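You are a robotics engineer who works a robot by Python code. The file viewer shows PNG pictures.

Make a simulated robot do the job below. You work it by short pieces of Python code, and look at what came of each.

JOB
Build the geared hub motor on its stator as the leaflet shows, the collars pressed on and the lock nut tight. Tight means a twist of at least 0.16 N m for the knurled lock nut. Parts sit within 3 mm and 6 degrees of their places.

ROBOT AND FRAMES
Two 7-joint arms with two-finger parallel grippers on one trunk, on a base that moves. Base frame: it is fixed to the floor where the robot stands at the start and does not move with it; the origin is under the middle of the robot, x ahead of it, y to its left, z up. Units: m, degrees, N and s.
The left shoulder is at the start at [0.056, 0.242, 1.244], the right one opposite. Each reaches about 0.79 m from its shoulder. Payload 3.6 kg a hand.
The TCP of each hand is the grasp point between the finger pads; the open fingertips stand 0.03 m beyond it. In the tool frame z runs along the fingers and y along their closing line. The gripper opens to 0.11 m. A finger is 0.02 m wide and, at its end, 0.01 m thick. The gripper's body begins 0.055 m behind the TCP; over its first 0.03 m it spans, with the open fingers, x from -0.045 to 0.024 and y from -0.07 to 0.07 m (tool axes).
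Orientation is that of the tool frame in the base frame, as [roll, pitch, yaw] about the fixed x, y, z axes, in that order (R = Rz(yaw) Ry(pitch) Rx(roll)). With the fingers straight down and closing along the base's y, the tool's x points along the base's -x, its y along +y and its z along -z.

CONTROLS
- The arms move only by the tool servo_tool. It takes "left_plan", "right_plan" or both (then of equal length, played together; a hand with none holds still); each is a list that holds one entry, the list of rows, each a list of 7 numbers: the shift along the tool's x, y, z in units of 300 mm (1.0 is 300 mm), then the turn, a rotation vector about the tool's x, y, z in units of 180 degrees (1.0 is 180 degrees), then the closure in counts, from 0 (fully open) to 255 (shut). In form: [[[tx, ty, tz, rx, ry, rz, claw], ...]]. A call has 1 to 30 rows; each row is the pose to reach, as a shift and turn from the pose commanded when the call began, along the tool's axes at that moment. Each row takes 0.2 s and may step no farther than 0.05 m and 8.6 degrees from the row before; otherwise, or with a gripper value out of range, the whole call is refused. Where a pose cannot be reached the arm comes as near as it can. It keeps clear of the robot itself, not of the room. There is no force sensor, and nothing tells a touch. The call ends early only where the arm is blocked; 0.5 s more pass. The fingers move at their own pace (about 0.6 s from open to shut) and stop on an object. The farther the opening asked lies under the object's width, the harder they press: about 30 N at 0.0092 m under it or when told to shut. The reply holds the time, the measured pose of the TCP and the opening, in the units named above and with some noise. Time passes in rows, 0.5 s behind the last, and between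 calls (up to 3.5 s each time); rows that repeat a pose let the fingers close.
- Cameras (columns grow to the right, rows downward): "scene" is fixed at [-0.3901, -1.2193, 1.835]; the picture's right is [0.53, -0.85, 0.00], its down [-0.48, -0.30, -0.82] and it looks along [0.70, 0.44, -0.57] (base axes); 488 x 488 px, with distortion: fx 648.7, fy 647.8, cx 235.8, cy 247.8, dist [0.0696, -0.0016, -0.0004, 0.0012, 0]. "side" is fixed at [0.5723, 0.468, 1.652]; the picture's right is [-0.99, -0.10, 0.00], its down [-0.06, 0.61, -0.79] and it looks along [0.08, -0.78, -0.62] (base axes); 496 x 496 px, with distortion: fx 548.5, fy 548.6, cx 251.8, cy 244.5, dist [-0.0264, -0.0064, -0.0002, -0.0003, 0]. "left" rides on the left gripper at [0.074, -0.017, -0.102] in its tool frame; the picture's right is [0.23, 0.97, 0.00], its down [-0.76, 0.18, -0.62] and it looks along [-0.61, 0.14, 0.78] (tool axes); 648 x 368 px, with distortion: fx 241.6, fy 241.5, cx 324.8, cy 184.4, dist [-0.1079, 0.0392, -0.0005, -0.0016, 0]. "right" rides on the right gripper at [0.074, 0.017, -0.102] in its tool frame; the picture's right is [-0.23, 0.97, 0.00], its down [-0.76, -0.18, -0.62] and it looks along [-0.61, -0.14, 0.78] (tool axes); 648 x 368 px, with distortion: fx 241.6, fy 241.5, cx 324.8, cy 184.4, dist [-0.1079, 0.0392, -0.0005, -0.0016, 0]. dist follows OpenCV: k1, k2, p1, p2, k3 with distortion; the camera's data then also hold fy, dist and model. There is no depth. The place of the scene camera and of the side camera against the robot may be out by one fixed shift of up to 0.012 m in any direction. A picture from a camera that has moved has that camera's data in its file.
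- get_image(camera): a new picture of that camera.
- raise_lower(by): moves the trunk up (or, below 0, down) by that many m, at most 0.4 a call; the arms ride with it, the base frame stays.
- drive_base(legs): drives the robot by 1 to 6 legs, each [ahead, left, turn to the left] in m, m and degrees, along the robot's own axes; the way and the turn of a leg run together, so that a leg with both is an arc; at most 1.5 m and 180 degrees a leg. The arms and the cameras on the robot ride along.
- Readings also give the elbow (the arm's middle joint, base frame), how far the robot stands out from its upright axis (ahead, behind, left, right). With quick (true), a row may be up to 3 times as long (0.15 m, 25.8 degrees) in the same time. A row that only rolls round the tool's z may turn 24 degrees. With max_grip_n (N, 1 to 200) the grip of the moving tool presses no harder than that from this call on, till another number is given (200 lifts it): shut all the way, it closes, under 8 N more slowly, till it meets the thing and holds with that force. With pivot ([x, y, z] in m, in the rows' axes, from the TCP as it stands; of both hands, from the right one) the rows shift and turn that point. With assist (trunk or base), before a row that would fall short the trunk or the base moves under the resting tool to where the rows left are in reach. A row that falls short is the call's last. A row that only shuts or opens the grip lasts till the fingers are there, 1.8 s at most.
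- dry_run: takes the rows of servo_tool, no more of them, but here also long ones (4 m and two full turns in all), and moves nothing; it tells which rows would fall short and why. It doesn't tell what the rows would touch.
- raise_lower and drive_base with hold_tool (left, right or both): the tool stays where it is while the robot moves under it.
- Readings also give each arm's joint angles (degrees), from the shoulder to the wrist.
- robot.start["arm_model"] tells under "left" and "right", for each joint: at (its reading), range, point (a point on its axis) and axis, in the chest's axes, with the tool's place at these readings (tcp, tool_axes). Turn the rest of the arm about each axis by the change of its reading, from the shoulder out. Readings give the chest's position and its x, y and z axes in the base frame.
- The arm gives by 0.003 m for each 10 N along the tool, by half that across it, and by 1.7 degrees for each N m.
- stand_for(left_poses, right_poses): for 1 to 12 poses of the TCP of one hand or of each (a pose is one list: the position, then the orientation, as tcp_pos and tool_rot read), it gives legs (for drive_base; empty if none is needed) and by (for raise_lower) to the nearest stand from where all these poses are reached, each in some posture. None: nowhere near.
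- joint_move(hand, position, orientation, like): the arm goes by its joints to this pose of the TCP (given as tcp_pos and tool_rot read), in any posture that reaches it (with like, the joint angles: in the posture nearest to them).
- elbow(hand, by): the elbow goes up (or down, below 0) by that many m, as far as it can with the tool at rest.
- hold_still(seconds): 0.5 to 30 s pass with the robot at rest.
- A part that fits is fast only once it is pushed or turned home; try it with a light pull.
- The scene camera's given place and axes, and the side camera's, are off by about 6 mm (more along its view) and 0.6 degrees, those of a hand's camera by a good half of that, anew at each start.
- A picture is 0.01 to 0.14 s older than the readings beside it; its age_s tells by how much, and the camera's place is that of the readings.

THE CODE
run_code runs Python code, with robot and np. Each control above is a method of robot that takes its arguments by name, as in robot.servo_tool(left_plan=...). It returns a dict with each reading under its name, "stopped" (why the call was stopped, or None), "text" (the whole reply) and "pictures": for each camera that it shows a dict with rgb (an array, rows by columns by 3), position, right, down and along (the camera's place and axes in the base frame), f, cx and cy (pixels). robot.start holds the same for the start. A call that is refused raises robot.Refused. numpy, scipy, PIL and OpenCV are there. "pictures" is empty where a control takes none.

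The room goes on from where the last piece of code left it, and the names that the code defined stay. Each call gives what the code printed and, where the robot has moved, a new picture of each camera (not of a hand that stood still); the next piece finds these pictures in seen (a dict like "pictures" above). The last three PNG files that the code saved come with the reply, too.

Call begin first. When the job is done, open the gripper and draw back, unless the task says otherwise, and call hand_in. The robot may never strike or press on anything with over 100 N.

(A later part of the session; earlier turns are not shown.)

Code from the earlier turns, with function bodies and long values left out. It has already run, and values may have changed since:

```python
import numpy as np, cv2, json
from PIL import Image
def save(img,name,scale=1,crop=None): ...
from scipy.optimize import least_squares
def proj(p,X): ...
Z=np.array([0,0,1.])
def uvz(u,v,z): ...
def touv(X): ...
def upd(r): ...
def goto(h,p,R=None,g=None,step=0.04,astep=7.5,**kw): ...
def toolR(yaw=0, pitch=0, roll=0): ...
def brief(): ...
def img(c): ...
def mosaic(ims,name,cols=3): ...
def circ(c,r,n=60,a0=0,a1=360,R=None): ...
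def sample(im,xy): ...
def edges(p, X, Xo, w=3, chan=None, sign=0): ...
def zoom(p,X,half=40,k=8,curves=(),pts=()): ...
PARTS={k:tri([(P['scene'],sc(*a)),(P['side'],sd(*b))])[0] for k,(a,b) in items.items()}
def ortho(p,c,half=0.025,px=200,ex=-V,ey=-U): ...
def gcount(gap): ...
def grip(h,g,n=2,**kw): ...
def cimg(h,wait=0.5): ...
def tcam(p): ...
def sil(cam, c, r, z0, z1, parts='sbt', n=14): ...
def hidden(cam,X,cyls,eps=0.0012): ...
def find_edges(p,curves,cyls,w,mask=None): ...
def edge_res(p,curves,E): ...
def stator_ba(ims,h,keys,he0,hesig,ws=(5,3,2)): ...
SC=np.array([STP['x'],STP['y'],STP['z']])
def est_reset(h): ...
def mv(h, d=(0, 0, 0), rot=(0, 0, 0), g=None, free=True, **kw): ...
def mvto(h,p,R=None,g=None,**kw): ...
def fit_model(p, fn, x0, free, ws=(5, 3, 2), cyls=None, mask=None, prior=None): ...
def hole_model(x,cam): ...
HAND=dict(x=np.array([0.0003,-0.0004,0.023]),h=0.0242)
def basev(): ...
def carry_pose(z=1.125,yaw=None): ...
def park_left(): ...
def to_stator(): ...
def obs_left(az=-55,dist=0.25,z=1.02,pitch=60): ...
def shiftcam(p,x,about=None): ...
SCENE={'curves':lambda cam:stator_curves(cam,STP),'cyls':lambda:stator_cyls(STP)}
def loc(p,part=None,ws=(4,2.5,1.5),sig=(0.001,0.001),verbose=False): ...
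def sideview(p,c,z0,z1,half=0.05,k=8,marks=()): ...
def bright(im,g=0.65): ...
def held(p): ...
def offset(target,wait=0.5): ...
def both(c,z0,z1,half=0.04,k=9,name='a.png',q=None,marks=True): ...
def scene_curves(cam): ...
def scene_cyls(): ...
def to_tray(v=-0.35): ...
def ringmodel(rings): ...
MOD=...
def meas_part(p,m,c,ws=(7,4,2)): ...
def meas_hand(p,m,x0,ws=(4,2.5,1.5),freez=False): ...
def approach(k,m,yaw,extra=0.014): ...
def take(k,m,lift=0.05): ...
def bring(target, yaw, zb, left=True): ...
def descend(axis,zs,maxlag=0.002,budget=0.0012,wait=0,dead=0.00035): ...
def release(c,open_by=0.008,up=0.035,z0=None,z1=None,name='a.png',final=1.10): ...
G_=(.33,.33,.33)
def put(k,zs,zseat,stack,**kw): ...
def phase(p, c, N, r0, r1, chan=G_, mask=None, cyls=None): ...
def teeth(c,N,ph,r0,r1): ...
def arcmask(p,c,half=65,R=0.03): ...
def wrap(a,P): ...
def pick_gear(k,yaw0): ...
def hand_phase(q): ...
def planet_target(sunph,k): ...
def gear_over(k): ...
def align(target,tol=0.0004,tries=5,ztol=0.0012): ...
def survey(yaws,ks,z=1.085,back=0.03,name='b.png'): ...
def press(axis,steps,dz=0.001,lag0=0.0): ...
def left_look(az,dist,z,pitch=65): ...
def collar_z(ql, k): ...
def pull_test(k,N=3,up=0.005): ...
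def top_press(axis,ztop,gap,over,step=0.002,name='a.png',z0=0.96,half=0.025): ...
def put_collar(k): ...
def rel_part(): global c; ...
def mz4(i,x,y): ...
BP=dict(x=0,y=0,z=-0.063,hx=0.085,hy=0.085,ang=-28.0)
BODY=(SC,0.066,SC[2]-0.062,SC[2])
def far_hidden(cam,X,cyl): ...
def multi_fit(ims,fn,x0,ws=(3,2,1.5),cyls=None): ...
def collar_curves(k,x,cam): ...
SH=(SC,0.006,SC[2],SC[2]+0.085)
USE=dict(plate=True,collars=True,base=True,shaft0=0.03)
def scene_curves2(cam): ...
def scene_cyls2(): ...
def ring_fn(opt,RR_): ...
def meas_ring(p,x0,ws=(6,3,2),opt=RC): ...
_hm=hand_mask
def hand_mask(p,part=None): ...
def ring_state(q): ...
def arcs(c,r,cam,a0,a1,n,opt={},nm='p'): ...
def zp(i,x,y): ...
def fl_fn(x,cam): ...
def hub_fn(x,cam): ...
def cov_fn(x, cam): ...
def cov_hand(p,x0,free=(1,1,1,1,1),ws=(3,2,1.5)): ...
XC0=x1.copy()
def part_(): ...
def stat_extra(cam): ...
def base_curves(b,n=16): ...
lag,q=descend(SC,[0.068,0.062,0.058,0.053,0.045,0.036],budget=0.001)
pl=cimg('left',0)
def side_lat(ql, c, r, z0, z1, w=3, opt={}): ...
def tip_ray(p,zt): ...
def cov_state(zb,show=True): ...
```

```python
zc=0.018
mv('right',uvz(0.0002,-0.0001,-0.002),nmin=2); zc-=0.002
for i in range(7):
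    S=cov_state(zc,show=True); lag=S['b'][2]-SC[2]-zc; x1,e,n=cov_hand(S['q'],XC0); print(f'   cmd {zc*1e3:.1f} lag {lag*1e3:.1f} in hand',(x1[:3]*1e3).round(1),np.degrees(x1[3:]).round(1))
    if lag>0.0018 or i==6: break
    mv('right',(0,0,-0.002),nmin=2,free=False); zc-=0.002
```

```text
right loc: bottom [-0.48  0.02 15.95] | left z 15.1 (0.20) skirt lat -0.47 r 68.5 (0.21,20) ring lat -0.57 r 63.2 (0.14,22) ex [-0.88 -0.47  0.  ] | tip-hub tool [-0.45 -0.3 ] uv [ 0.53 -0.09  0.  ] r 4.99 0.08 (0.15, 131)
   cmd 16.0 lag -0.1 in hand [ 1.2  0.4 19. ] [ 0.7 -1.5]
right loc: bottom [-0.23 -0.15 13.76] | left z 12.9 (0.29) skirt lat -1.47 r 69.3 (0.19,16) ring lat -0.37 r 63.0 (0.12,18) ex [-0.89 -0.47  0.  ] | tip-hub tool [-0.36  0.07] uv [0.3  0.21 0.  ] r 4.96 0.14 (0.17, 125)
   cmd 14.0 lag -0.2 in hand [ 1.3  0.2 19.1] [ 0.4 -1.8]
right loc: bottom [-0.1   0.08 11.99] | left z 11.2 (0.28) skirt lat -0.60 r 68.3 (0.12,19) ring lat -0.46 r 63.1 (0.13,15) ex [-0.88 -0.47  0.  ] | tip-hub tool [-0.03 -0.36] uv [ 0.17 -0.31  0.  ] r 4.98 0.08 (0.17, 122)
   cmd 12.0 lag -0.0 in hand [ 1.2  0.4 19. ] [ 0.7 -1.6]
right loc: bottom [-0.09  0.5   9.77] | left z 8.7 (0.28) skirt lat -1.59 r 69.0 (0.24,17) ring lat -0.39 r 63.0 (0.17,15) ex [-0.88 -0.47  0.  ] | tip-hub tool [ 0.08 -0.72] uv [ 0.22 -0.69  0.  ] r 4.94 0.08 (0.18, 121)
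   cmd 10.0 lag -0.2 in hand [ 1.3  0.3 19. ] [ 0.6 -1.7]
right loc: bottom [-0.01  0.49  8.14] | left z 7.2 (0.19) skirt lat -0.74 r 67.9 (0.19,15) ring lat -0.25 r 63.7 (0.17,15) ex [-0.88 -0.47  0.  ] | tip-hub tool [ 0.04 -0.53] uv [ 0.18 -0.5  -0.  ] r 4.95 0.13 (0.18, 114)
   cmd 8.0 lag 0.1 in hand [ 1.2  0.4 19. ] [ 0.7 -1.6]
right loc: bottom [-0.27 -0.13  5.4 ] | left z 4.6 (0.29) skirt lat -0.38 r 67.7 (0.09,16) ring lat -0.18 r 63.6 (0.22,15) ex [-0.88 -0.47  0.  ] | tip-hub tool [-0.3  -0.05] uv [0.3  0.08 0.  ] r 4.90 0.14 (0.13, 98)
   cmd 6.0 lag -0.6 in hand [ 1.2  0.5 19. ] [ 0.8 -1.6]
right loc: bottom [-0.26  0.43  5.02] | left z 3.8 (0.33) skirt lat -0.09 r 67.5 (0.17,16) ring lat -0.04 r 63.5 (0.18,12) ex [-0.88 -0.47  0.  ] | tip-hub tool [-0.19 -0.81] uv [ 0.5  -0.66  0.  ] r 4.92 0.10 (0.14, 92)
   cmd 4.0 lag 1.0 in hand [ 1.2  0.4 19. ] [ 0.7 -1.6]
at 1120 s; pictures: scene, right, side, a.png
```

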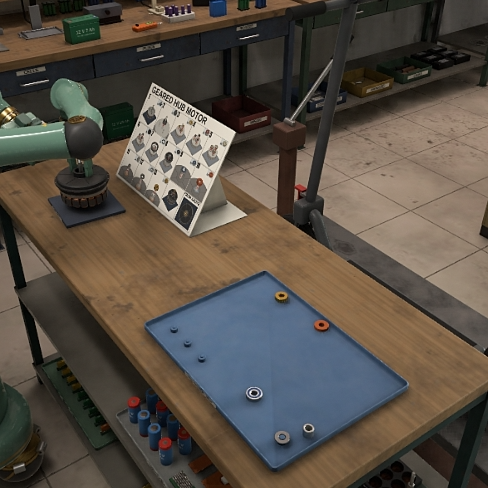

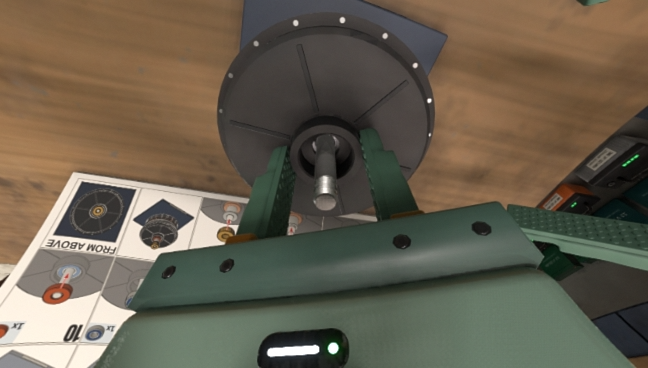

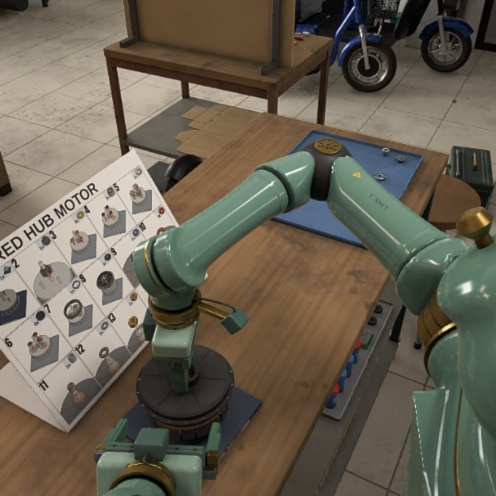

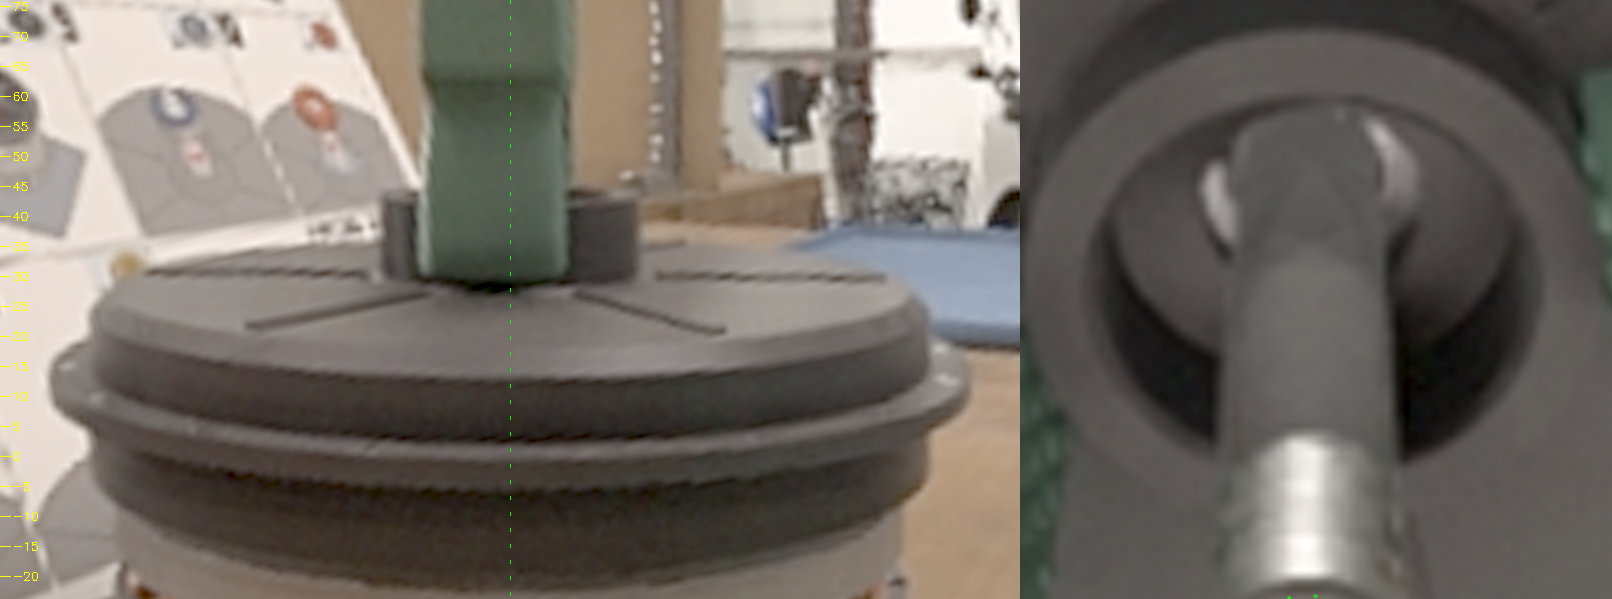

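```python
lag,q=press(SC,2,0.0015,lag0=0.001)
x1,e,n=cov_hand(q,XC0); print('in hand',(x1[:3]*1e3).round(1),np.degrees(x1[3:]).round(1))
def rib_angle(q,z,r0=0.032,r1=0.056,c=None):
    c=SC if c is None else c
    a=np.radians(np.arange(0,360,0.25)); rr=np.linspace(r0,r1,25)
    X=np.r_[c[:2],z]+np.stack([np.outer(rr,np.cos(a)),np.outer(rr,np.sin(a)),np.zeros((25,len(a)))],-1).reshape(-1,3); uv=proj(q,X)
    v=(sample(q['rgb'].astype(float),uv)@np.array(G_)).reshape(25,-1).mean(0); mk=_hm(q); ok=(mk[np.clip(uv[:,1].astype(int),0,367),np.clip(uv[:,0].astype(int),0,647)]>0).reshape(25,-1).all(0)
    from scipy.ndimage import gaussian_filter1d as g1, minimum_filter1d as mf
    g=abs(g1(v,2,order=1,mode='wrap'))*mf(ok*1.,21,mode='wrap'); f=g1(g.reshape(6,-1).sum(0),5,mode='wrap'); return f.argmax()*0.25
print('rib world angle mod 60',rib_angle(q,SC[2]+0.0045+0.0285))
```

```text
cmd 2.5 seen 5.0 lag 2.5 off [ 0.25 -0.51] tcp z 1.0183 gap 0.0438 [-179.8, 0.2, -178.1] 
  cmd 1.0 seen 5.0 lag 4.0 off [ 0.21 -0.56] tcp z 1.0183 gap 0.0438 [-179.8, 0.2, -178.1] 
in hand [ 1.3  0.4 19. ] [ 0.8 -1.6]
rib world angle mod 60 58.0
at 1121 s; pictures: scene, side
```

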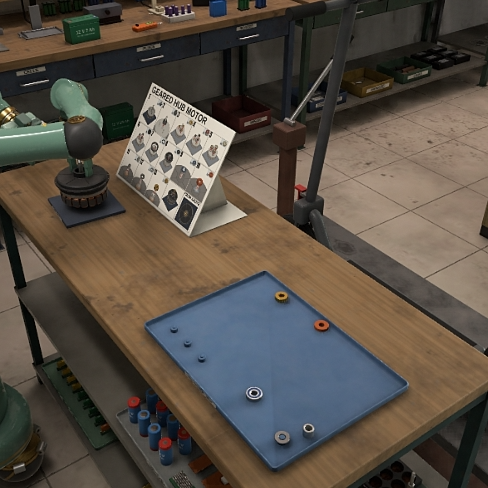

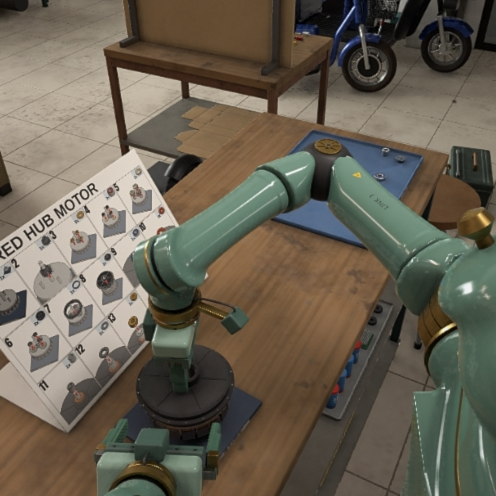

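```python
mv('right',(0,0,0.0037),free=False,nmin=2); est_reset('right')
q=loc(cimg('right'),part_()); 
def topview(q,z,half=0.08,px=900,ang=2):
    o=bright(ortho(q,np.r_[SC[:2],z],half,px,ex=np.array([0,-1.,0]),ey=np.array([-1.,0,0]))).copy()
    for k in range(6):
        a=np.radians(ang+60*k)
        for r_ in np.arange(0.024,0.07,0.004): cv2.circle(o,(int(px/2-np.sin(a)*r_/half*px/2),int(px/2-np.cos(a)*r_/half*px/2)),1,(0,255,0),-1)
    return o
save(topview(q,SC[2]+0.033),'a.png'); print(rib_angle(q,SC[2]+0.033), BP['ang'], touv(held(q)[0]-SC)*1e3)
```

```text
58.75 -27.961694677711527 [0.2873 0.368  4.9829]
at 1122 s; pictures: scene, side, a.png
```

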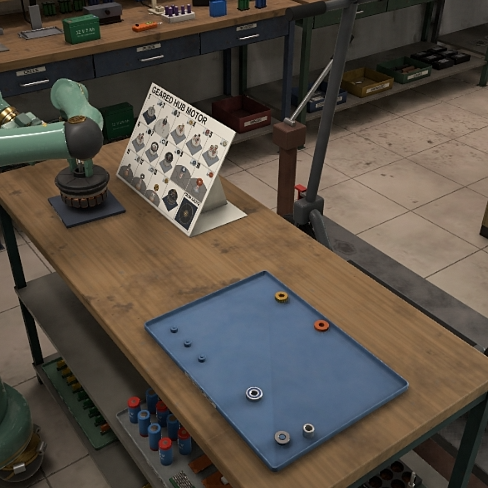

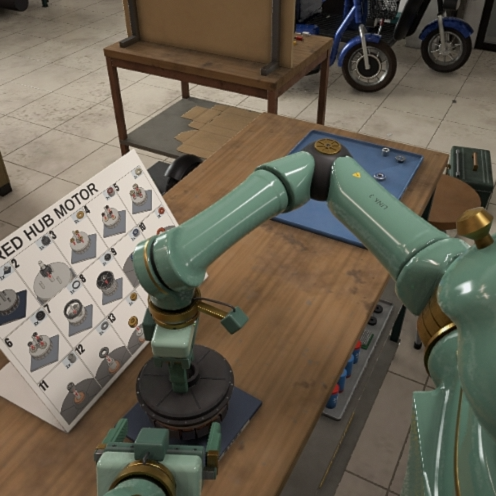

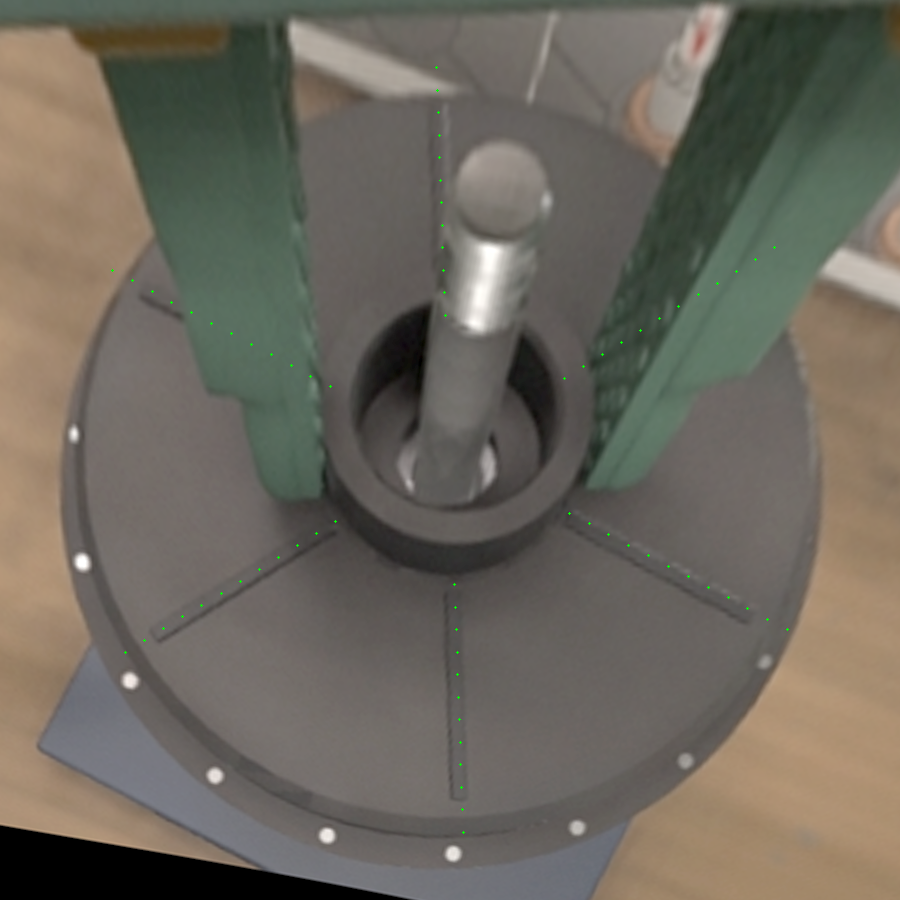

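```python
grip('right',gcount(0.058)); upd(robot.hold_still(seconds=0.5))
mv('right',(0,0,0.014),step=0.006); mv('right',(0,0,0.03)); HAND['cover']=False
p=cimg('right'); q=loc(p,None,verbose=True); 
def covw_fn(x,cam):
    c=np.r_[x[:2],SC[2]+x[2]]
    return [('cv',circ(c,0.0163,60),circ(c,0.0168,60),dict(chan=G_,sign=1)),('cv',circ(c,0.0222,80),circ(c,0.0227,80),dict(chan=G_,sign=-1)),('cv',circ(c-0.0257*Z,0.0746,240),circ(c-0.0257*Z,0.0751,240),dict())]
x,e,n=fit_model(q,covw_fn,np.r_[SC[:2],0.045],[1,1,0],ws=(3,2,1.5),mask=_hm(p),cyls={'S':SH}); print('cover',touv(np.r_[x[:2]-SC[:2],0])*1e3,e,n)
save(bright(zoom(q,SC+0.04*Z,(130,110),4.5,[np.concatenate([a[1] for a in covw_fn(x,None)]),circ(SC+0.0845*Z,0.005,20),q['pts']])),'a.png')
ql=loc(cimg('left',0),None,sig=(0.003,0.003)); save(bright(sideview(ql,SC,0.92,1.05,0.085,6),0.5),'b.png')
```

```text
loc [-0.4993 -0.179   0.4733 -0.0343  0.1238  0.1814] (0.06, 50)
cover [0.4067 0.3217 0.    ] 0.1774548617439466 247
at 1125 s; pictures: scene, right, side, a.png, b.png
```

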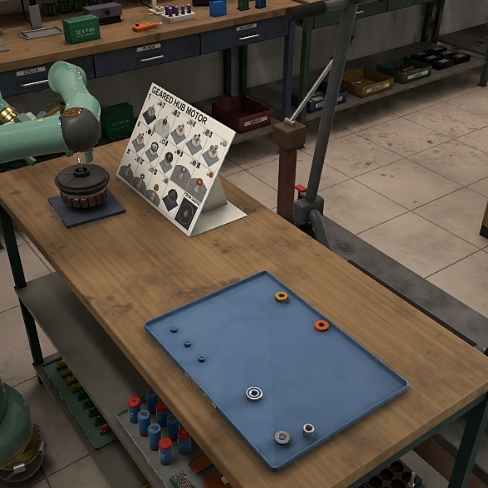

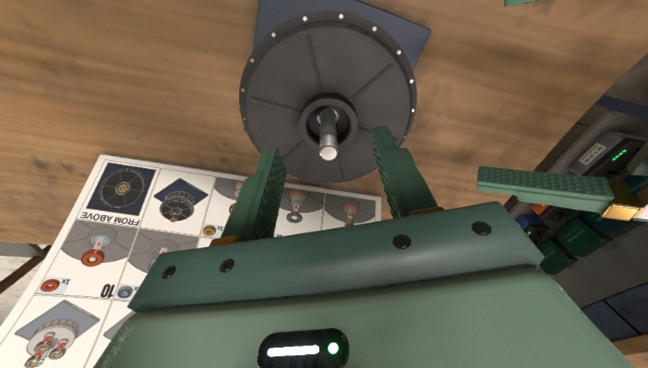

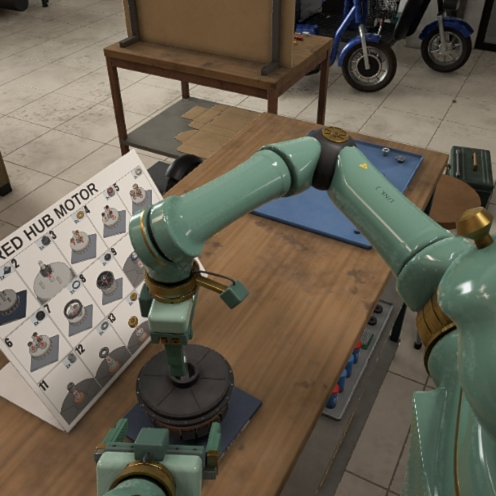

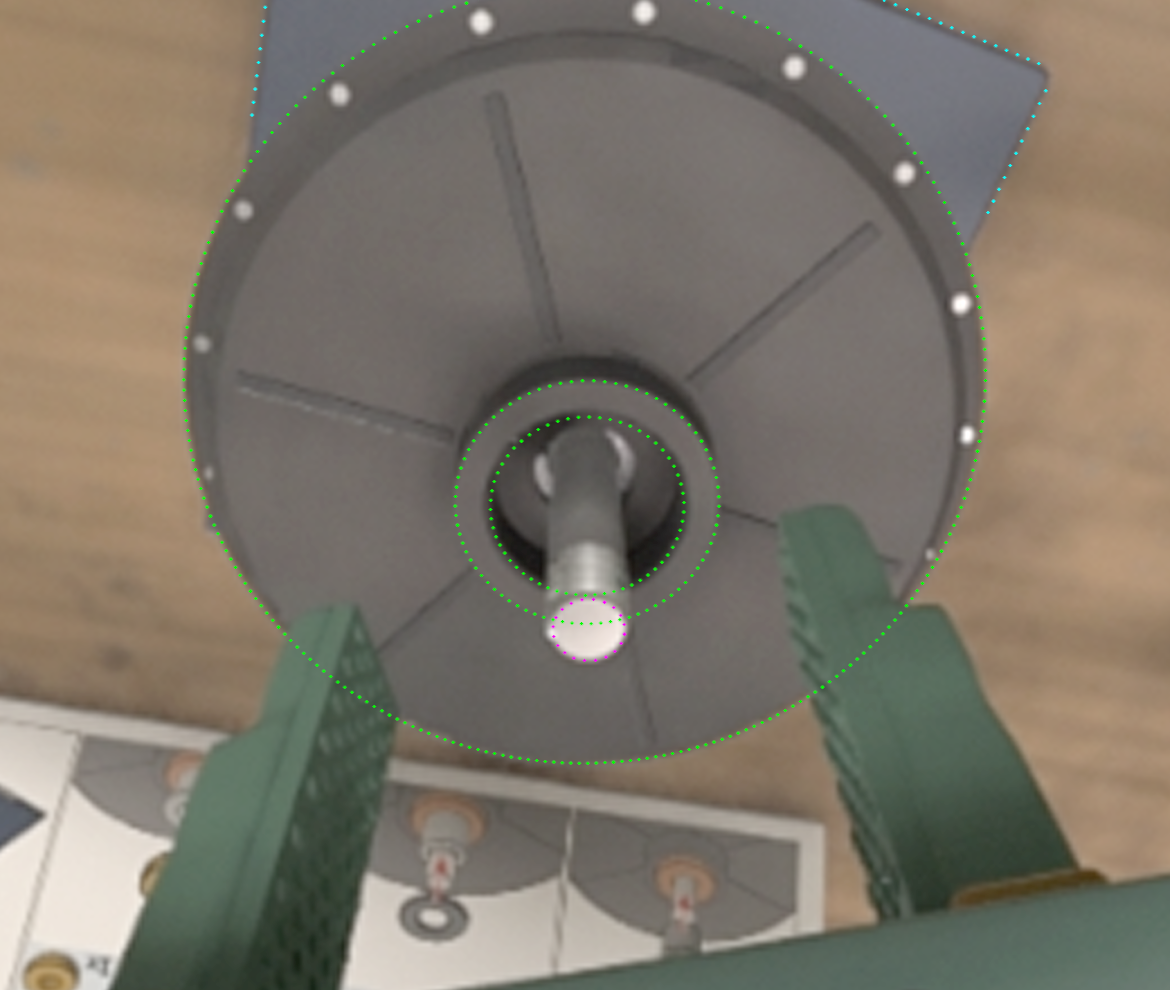

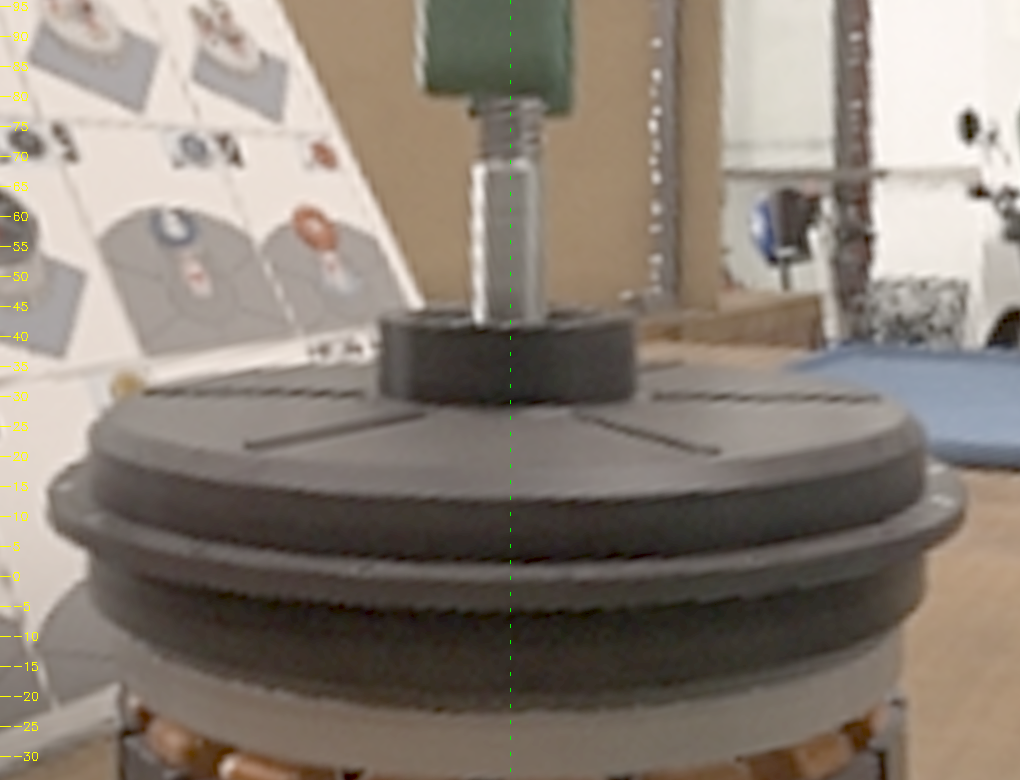

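```python
IM=[p]
mv('right',(0,0,0.02),g=gcount(0.09))
for yaw in (-20,70,130):
    mvto('right',np.r_[SC[:2],1.085],toolR(yaw,0),astep=8); IM.append(cimg('right'))
def tipc(x,r=0.005): return ('S',circ(x,r,30),circ(x,r+.0005,30),dict(chan=G_,sign=-1))
def cover_curves(c,cam,P):
    return [('cv',circ(c,P[0],60),circ(c,P[0]+.0005,60),dict(chan=G_,sign=1)),('cv',circ(c,P[1],80),circ(c,P[1]+.0005,80),dict(chan=G_,sign=-1)),('cv',circ(c-P[3]*Z,P[2],150),circ(c-P[3]*Z,P[2]+.0005,150),dict())]
# joint fit: per-picture camera shift + cover + tip
def jfit(ims,y0,ws=(3,2,1.5)):
    y=np.r_[y0,np.zeros(6*len(ims))]; ny=len(y0)
    def curves(y,cam): return cover_curves(SC+y[:3],cam,y[3:7])+[tipc(SC+y[7:10],y[10])]+base_curves(BP,24)+[('S',)+s for s in sil(cam,SC,0.006,SC[2]+0.05,SC[2]+0.068,'s',12)]
    cy={'S':SH,'cv':(SC,0.0746,SC[2]+0.004,SC[2]+0.019),'plate':BODY}
    for w in ws:
        E=[]
        for i,p in enumerate(ims):
            c=shiftcam(p,y[ny+6*i:ny+6*i+6]); mk=_hm(p); Ei=[]
            for cu in curves(y,c['position']):
                e,n,ok,g=edges(c,cu[1],cu[2],w,**(cu[3] if len(cu)>3 else {})); ok&=~hidden(c['position'],cu[1],[v for k,v in cy.items() if k!=cu[0] and not(cu[0]=='cv' and k=='plate')])
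                if cu[0]=='cv': ok&=~hidden(c['position'],cu[1],[(SC,0.0665,SC[2]+0.02,SC[2]+0.029)])
                ok&=mk[np.clip(e[:,1].astype(int),0,367),np.clip(e[:,0].astype(int),0,647)]>0; Ei.append((e,n,ok))
            E.append(Ei)
        def res(y):
            o=[]
            for i,p in enumerate(ims):
                x=y[ny+6*i:ny+6*i+6]; c=shiftcam(p,x); e=edge_res(c,curves(y,c['position']),E[i]); o+=[np.sign(e)*np.sqrt(0.09*np.log1p(e*e/0.09))/0.4,x/0.001]
            return np.concatenate(o)
        y=least_squares(res,y,x_scale=1e-3,max_nfev=15).x
    return y[:ny],y[ny:].reshape(-1,6),[np.median(abs(edge_res(shiftcam(p,y[ny+6*i:ny+6*i+6]),curves(y,p['position']),E[i]))) for i,p in enumerate(ims)]
y,xs,es=jfit(IM,[0,0,0.045,0.0163,0.0222,0.0746,0.0257,0,0,0.0845,0.005])
print('cover',touv(y[:3])*1e3,y[3:7]*1e3,'tip',touv(y[7:10])*1e3,y[10]*1e3); print((xs*1e3).round(2),es); CY=y
mosaic([bright(zoom(shiftcam(p,x),SC+0.055*Z,45,6,[circ(SC+y[:3],y[3],30),circ(SC+y[:3],y[4],30),circ(SC+y[7:10],y[10],16)])) for p,x in zip(IM,xs)],'a.png',2)
```

```text
cover [ 0.3571  0.4206 44.3457] [17.1883 22.1859 74.5    25.2528] tip [-0.071   0.0985 84.292 ] 5.052226426052917
[[-0.4   0.09  0.43 -0.88  0.34  0.4 ]
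 [ 0.54  0.01 -0.11 -0.67  0.77 -0.44]
 [-0.54  0.3  -0.13  0.08  0.34  0.83]
 [ 0.52 -0.08  0.29  0.55 -0.03 -0.4 ]] [np.float64(0.1045641874871203), np.float64(0.11051156031842717), np.float64(0.11162749679354797), np.float64(0.10040315338356257)]
at 1134 s; pictures: scene, right, side, a.png
```

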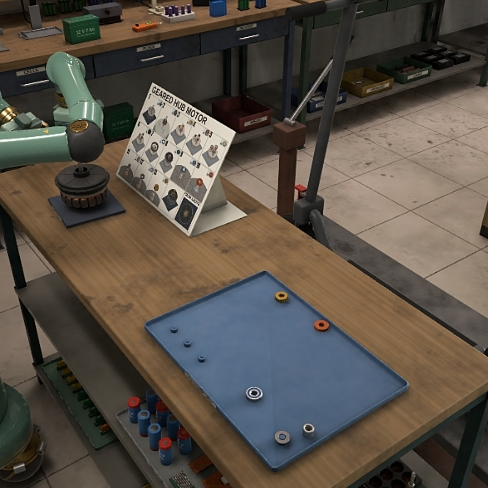

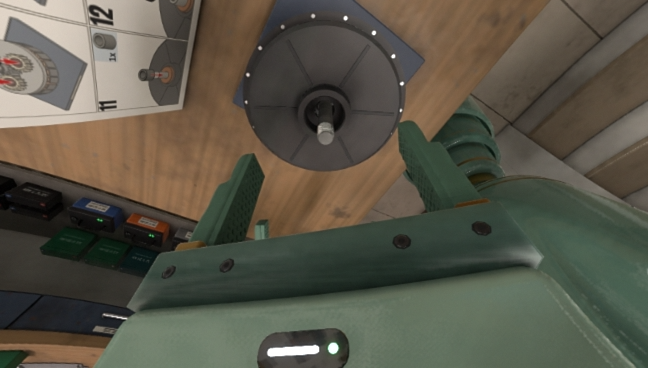

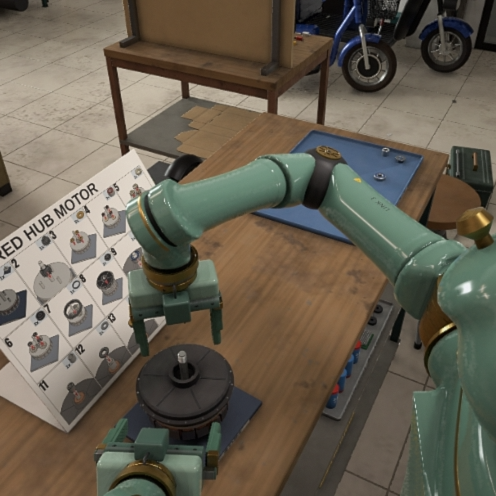

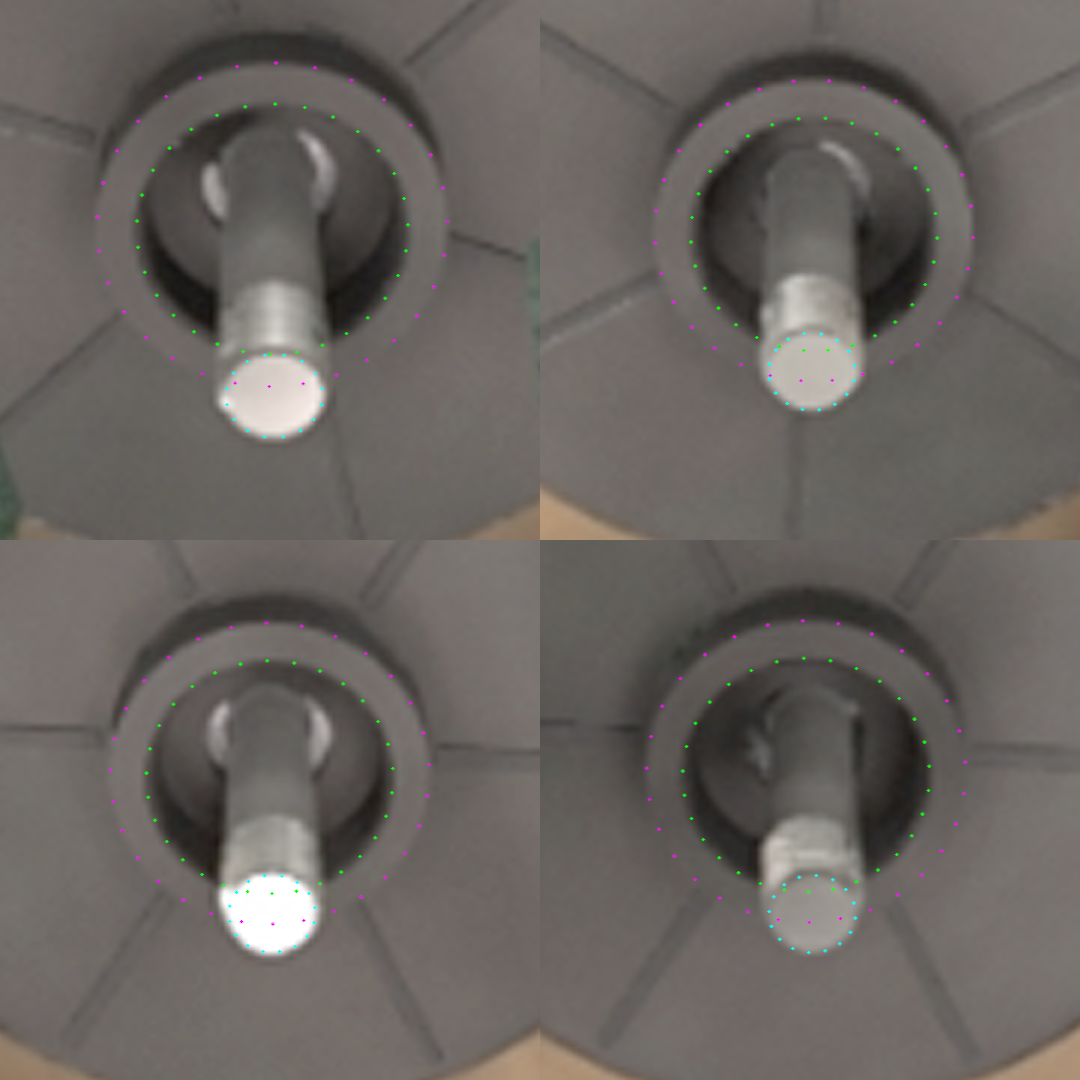

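```python
CVC=SC+CY[:3]; CVP=CY[3:7].copy(); TIP=SC+CY[7:10]
USE.update(collars=False,plate=False,base=True,shaft0=0.050,tip=True,bore=True)
def scene_curves3(cam):
    out=base_curves(BP,24)
    if USE['shaft0']<0.064: out+=[('S',)+x for x in sil(cam,SC,0.006,SC[2]+USE['shaft0'],SC[2]+0.068,'s',12)]
    if cam[2]>1.10:
        cv=cover_curves(CVC,cam,CVP); out+=[('hub',)+cv[1][1:],cv[2]]
        if USE['bore']: out+=[('hub',)+cv[0][1:]]
        if USE['tip']: out+=[tipc(TIP,CY[10])]
    else:
        out+=[arcs(SC-0.008*Z,0.0641,cam,-70,70,40,dict(chan=G_,sign=-1),nm='plate'),arcs(CVC-0.040*Z,0.068,cam,-70,70,40,dict(chan=G_,sign=1),nm='plate')]
        out+=[('hub',)+x for x in sil(cam,CVC,0.0222,CVC[2]-0.009,CVC[2]-0.001,'s',8)]
        out+=[('plate',)+x for x in sil(cam,CVC,0.068,CVC[2]-0.039,CVC[2]-0.031,'s',8)]
    return out
def scene_cyls3():
    d={'S':SH,'cv':(CVC,0.0735,SC[2]+0.015,SC[2]+0.018),'lid':(CVC,0.0655,SC[2]+0.020,SC[2]+0.028),'hub':(CVC,0.021,SC[2]+0.032,SC[2]+0.043)}
    d.update(USE.get('cyls',{})); return d
USE['cyls']={}; SCENE.update(curves=scene_curves3,cyls=scene_cyls3)
for p in IM: q=loc(p,None,verbose=True)
ql=loc(cimg('left',0),None,sig=(0.003,0.003),verbose=True)
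mosaic([bright(zoom(q,SC+0.04*Z,(110,90),4,[q['pts']])),bright(zoom(ql,SC+0.0*Z,(110,90),4,[ql['pts']]))[::-1,::-1]],'b.png',2)
mvto('right',np.r_[SC[:2],1.125],toolR(0,0),astep=8)
to_tray(-0.48)
IM=[]
for yaw in (0,90):
    goto('right',np.r_[PARTS['blue'][:2],0.99],toolR(yaw,0),g=gcount(0.07),astep=8); est_reset('right'); mv('right',(0,0,-0.045)); IM.append(cimg('right')); 
    if yaw==0: mv('right',(0,0,0.045))
brief(); mosaic([bright(zoom(p,PARTS['blue'],35,10),0.8) for p in IM],'a.png',2)
```

```text
loc [-0.3102  0.109   0.3957 -0.8974  0.7837  0.1329] (0.11, 325)
loc [ 0.4976  0.0783 -0.0478 -0.9305  0.5525 -0.5892] (0.11, 357)
loc [-0.4895  0.3177 -0.1684 -0.052   0.5525  0.9375] (0.11, 364)
loc [ 0.5119  0.0094  0.2024  0.2008 -0.0904 -0.4329] (0.1, 319)
loc [-0.4602 -4.8002  0.5688 11.1475 -1.2301 -0.1257] (0.21, 144)
base uv [ 0.2051 -0.485   0.    ] -0.1
left uvz [ 0.5312 -0.1479  1.1609] rot [-180.0, 35.0, 133.6] gap 0.1102 [109.8, 65.3, -76.3, 128.9, 122.5, -86.3, 46.1] elb [0.2152 0.0712 1.2326]
right uvz [ 0.638  -0.6058  0.9467] rot [179.7, -0.1, -112.3] gap 0.0698 [98.5, 66.8, -103.0, 131.6, 111.4, -96.7, 26.7] elb [ 0.5982 -0.8857  1.1872]
base [ 0.2052 -0.4849  0.    ] -0.1 chest [ 0.2484 -0.468   1.1959] t 1155.4
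at 1155 s; pictures: scene, right, left, side, b.png, a.png
```

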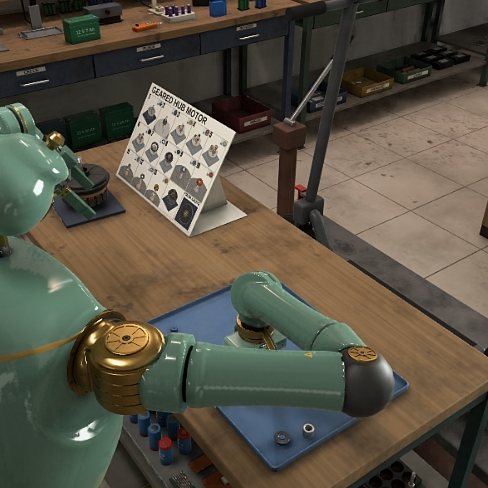

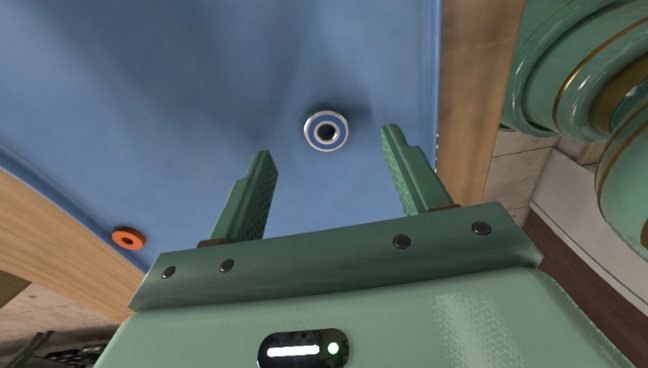

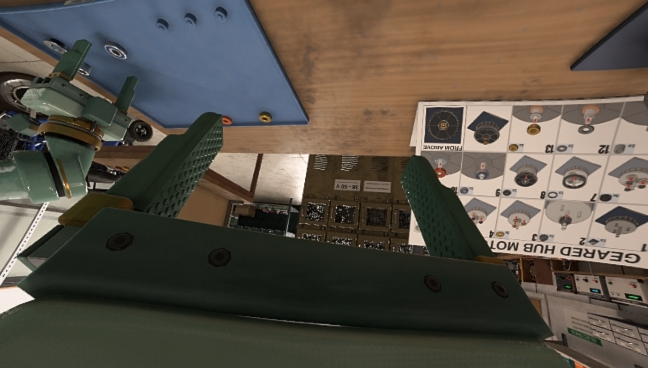

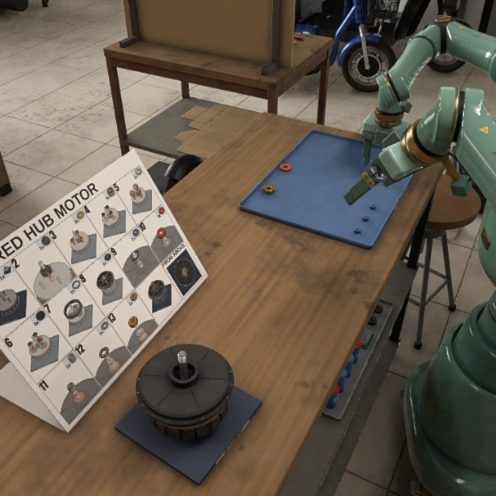

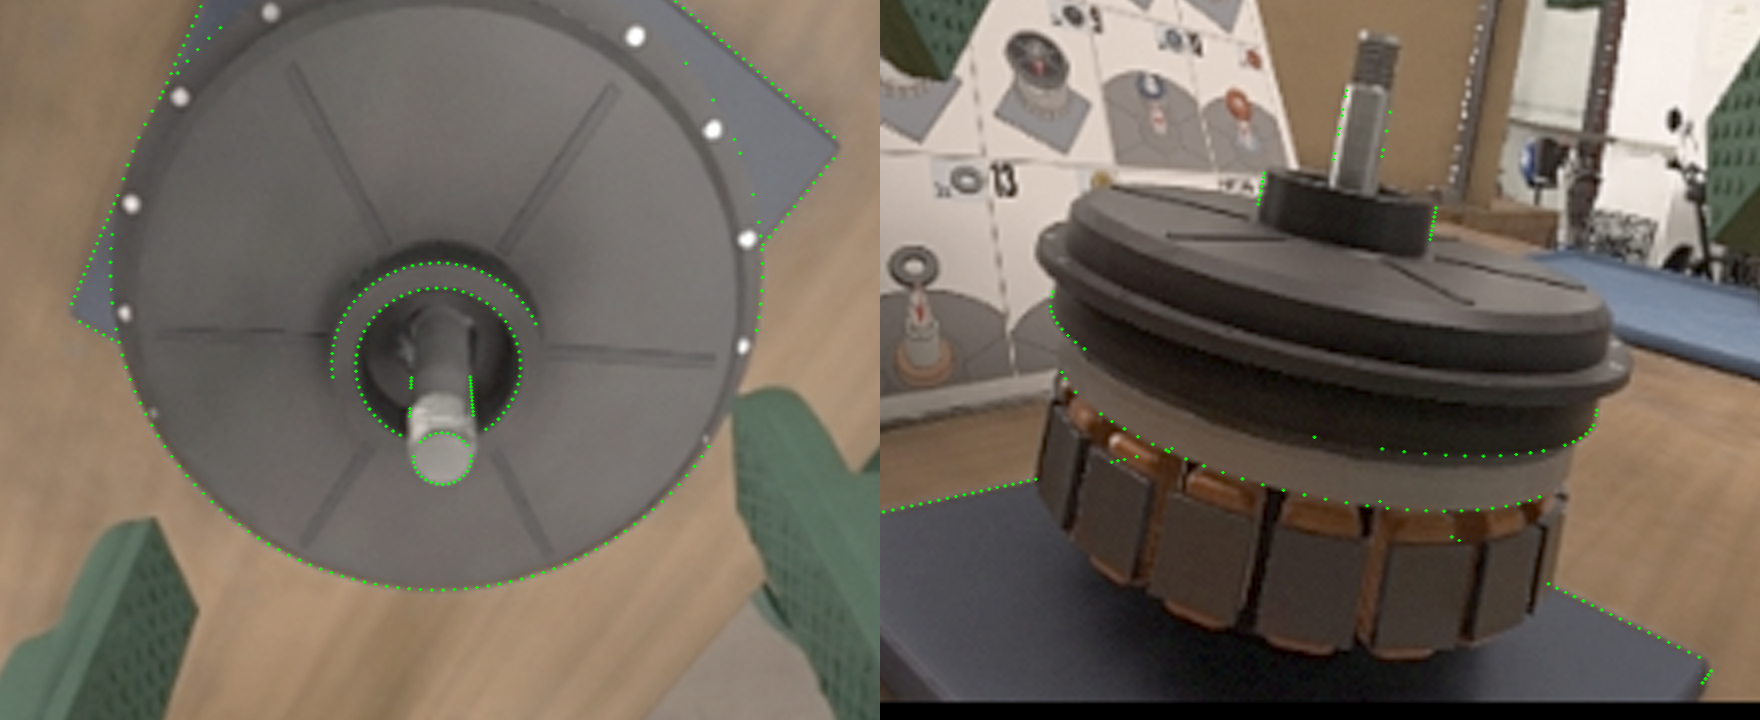

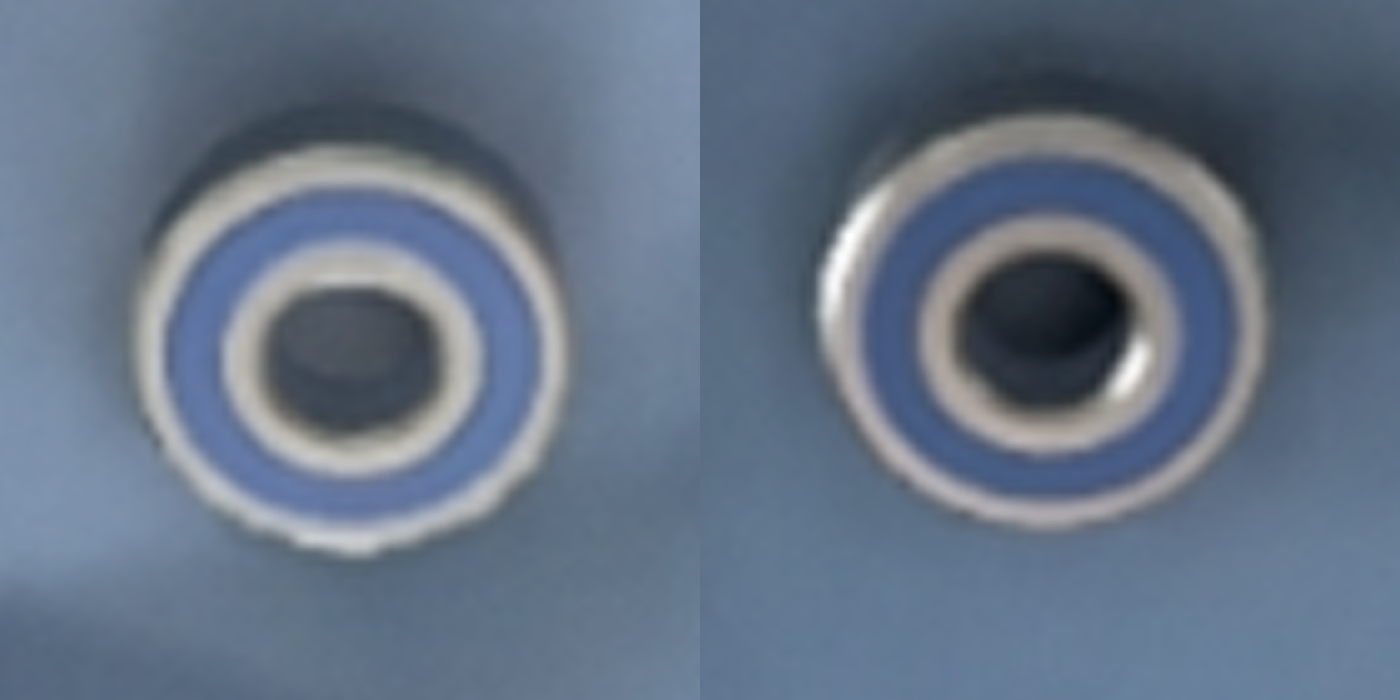

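```python
def scene_cyls3():
    d={'S':SH,'plate':BODY,'cv':(CVC,0.0735,SC[2]+0.012,SC[2]+0.018),'lid':(CVC,0.0655,SC[2]+0.020,SC[2]+0.028),'hub':(CVC,0.021,SC[2]+0.032,SC[2]+0.043)}
    d.update(USE.get('cyls',{})); return d
SCENE['cyls']=scene_cyls3
BL=(1,0.5,-0.3)
def bl_fn(x,cam): return [('a',circ(x[:3],x[3],40),circ(x[:3],x[3]+.0005,40),dict(chan=BL,sign=-1)),('a',circ(x[:3],x[4],60),circ(x[:3],x[4]+.0005,60),dict(chan=BL,sign=1))]
x,e,n=multi_fit(IM,bl_fn,np.r_[PARTS['blue'],0.009,0.0135],ws=(3,2,1.5)); print(touv(x[:3]),x[3:]*1e3,e,n); BLX=x
mosaic([bright(zoom(p,x[:3],30,12,[circ(x[:3],x[3],30),circ(x[:3],x[4],30),circ(x[:3],0.016,40),circ(x[:3]-0.010*Z,0.016,40),circ(x[:3],0.0064,20)]),0.6) for p in IM],'a.png',2)
```

```text
[ 0.6369 -0.608   0.8943] [ 9.2465 13.4841] 0.09208527138442227 146
at 1155 s; pictures: a.png
```

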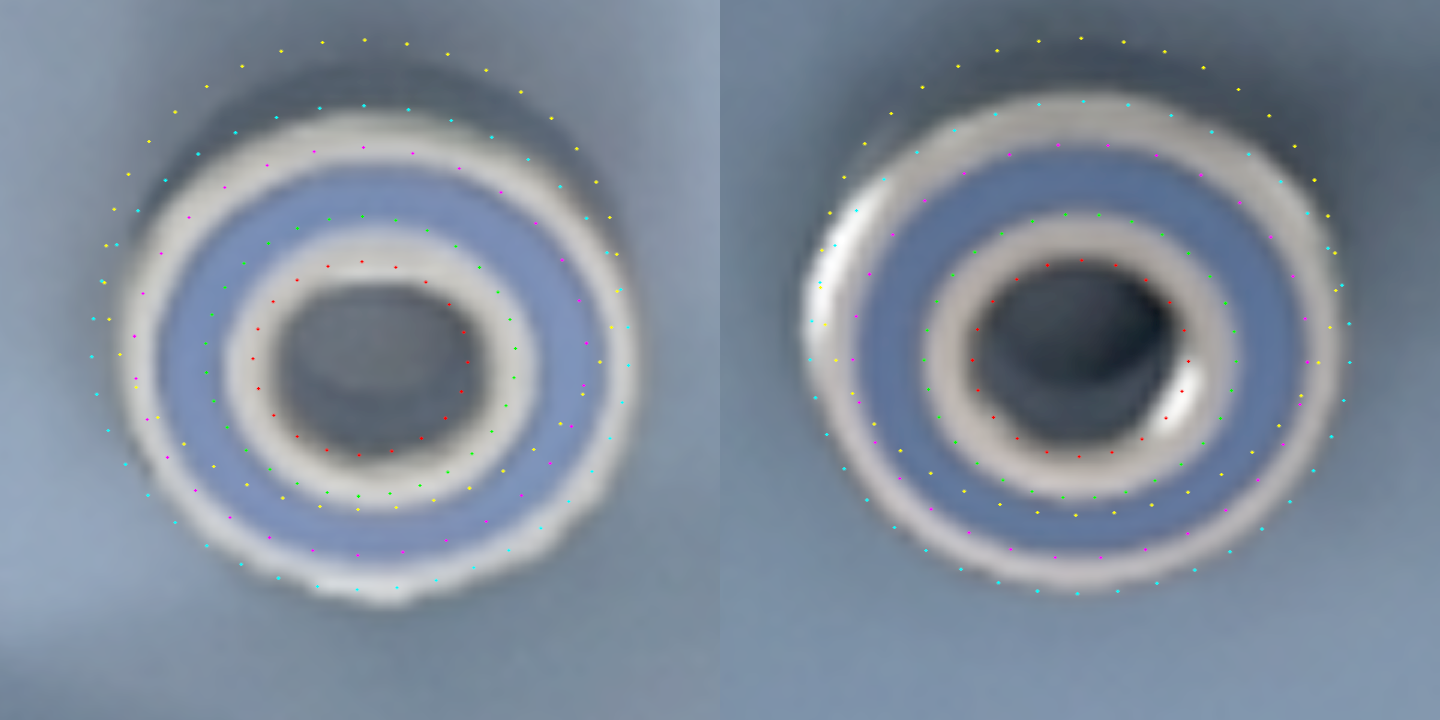

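```python
MOD['blue']=dict(fn=ringmodel([(0.00925,0,dict(chan=BL,sign=-1)),(0.0135,0,dict(chan=BL,sign=1))]),r=0.016,h=0.010,top=0.8943,tz=0.0245,N=15)
m=MOD['blue']; PARTS['blue'][:2]=BLX[:2]
mv('right',(0,0,0.045))
p,x=approach('blue',m,0)
z=take('blue',m); save(z,'a.png'); brief()
```

```text
part [ 0.6373 -0.6071  0.8943] scale 0.997 fit 0.06 101 off [ -1.7  -1.3 -28.8]
  part [ 0.6365 -0.6068  0.8943] scale 0.994 fit 0.08 101 off [  0.8   0.6 -13. ]
  part [ 0.6371 -0.6071  0.8943] scale 0.999 fit 0.06 101 off [-0.4 -0.5 -0. ]
  part [ 0.6375 -0.6077  0.8943] scale 1.004 fit 0.07 101 off [ 0.3  0.2 -0.3]
  gap 0.0313 0.0313 in hand [-0.8643 -0.344  24.8138  1.0036] 0.09 101 free z [-0.5824 -0.2817 24.3447] 0.09
left uvz [ 0.5306 -0.1489  1.161 ] rot [-180.0, 35.0, 133.6] gap 0.1102 [110.6, 65.2, -76.1, 128.8, 123.3, -87.0, 46.5] elb [0.2186 0.0714 1.2298]
right uvz [ 0.6375 -0.608   0.9684] rot [179.6, 0.1, 158.3] gap 0.0313 [111.9, 67.6, -111.9, 133.6, 116.0, -95.0, 115.3] elb [ 0.5912 -0.892   1.2114]
base [ 0.2052 -0.4849  0.    ] -0.1 chest [ 0.2494 -0.4669  1.1919] t 1168.6
at 1169 s; pictures: scene, right, side, a.png
```

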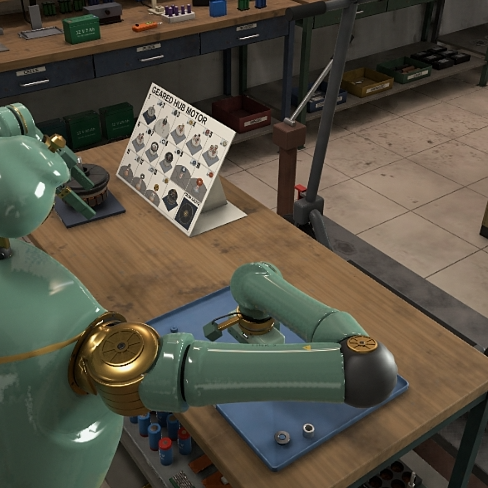

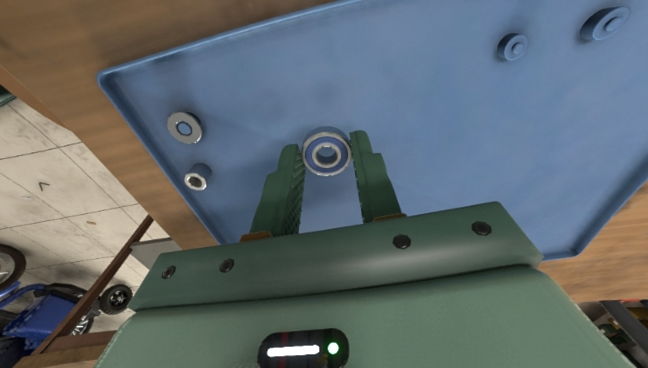

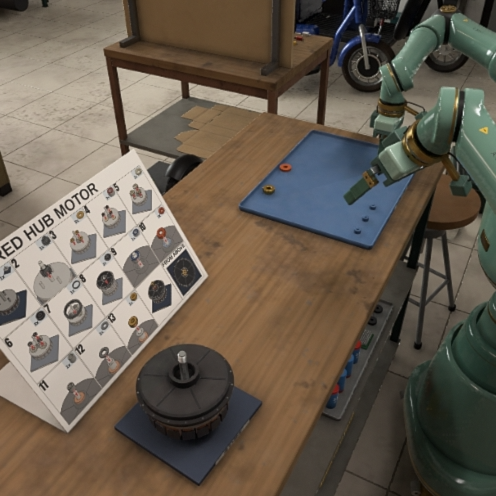

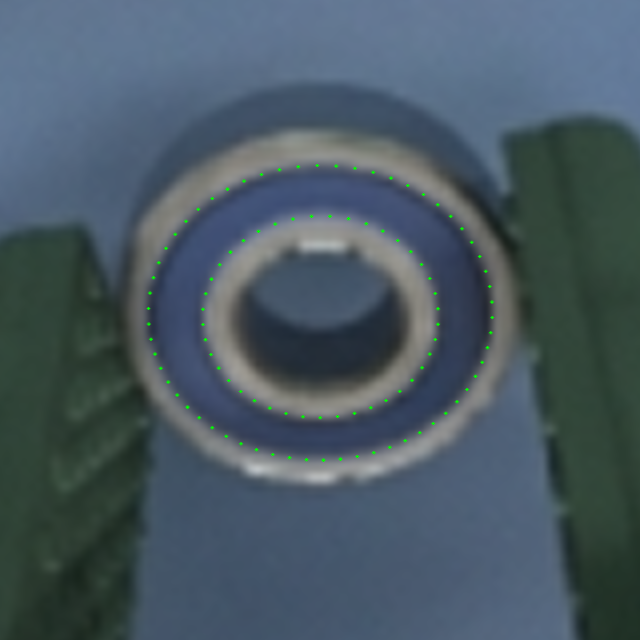

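```python
HAND['x']=(HAND['x']+HAND['xz'])/2
x=bring(SC,0,0.100)
d,q=align(TIP+0.004*Z,tries=5)
ql,q=both(SC,1.02,1.07,half=0.03,k=10,q=q)
```

```text
base uv [0.1938 0.318  0.    ] -2.2
  in hand now [-0.7771 -0.3117 24.5793  1.0019] 0.08 gap 0.0313
  off uvz mm [  0.41  -1.7  -12.73] tilt [-0.43 -0.2 ] (0.08, 255)
  off uvz mm [ 0.37 -0.51  0.07] tilt [-0.14  0.19] (0.08, 226)
  off uvz mm [-0.33  0.36 -0.45] tilt [-0.15  0.18] (0.09, 226)
  off uvz mm [-0.26  0.39 -0.42] tilt [-0.19  0.2 ] (0.1, 227)
  off uvz mm [ 0.38 -0.38 -0.39] tilt [-0.16  0.16] (0.1, 227)
at 1185 s; pictures: scene, right, left, side, a.png
```

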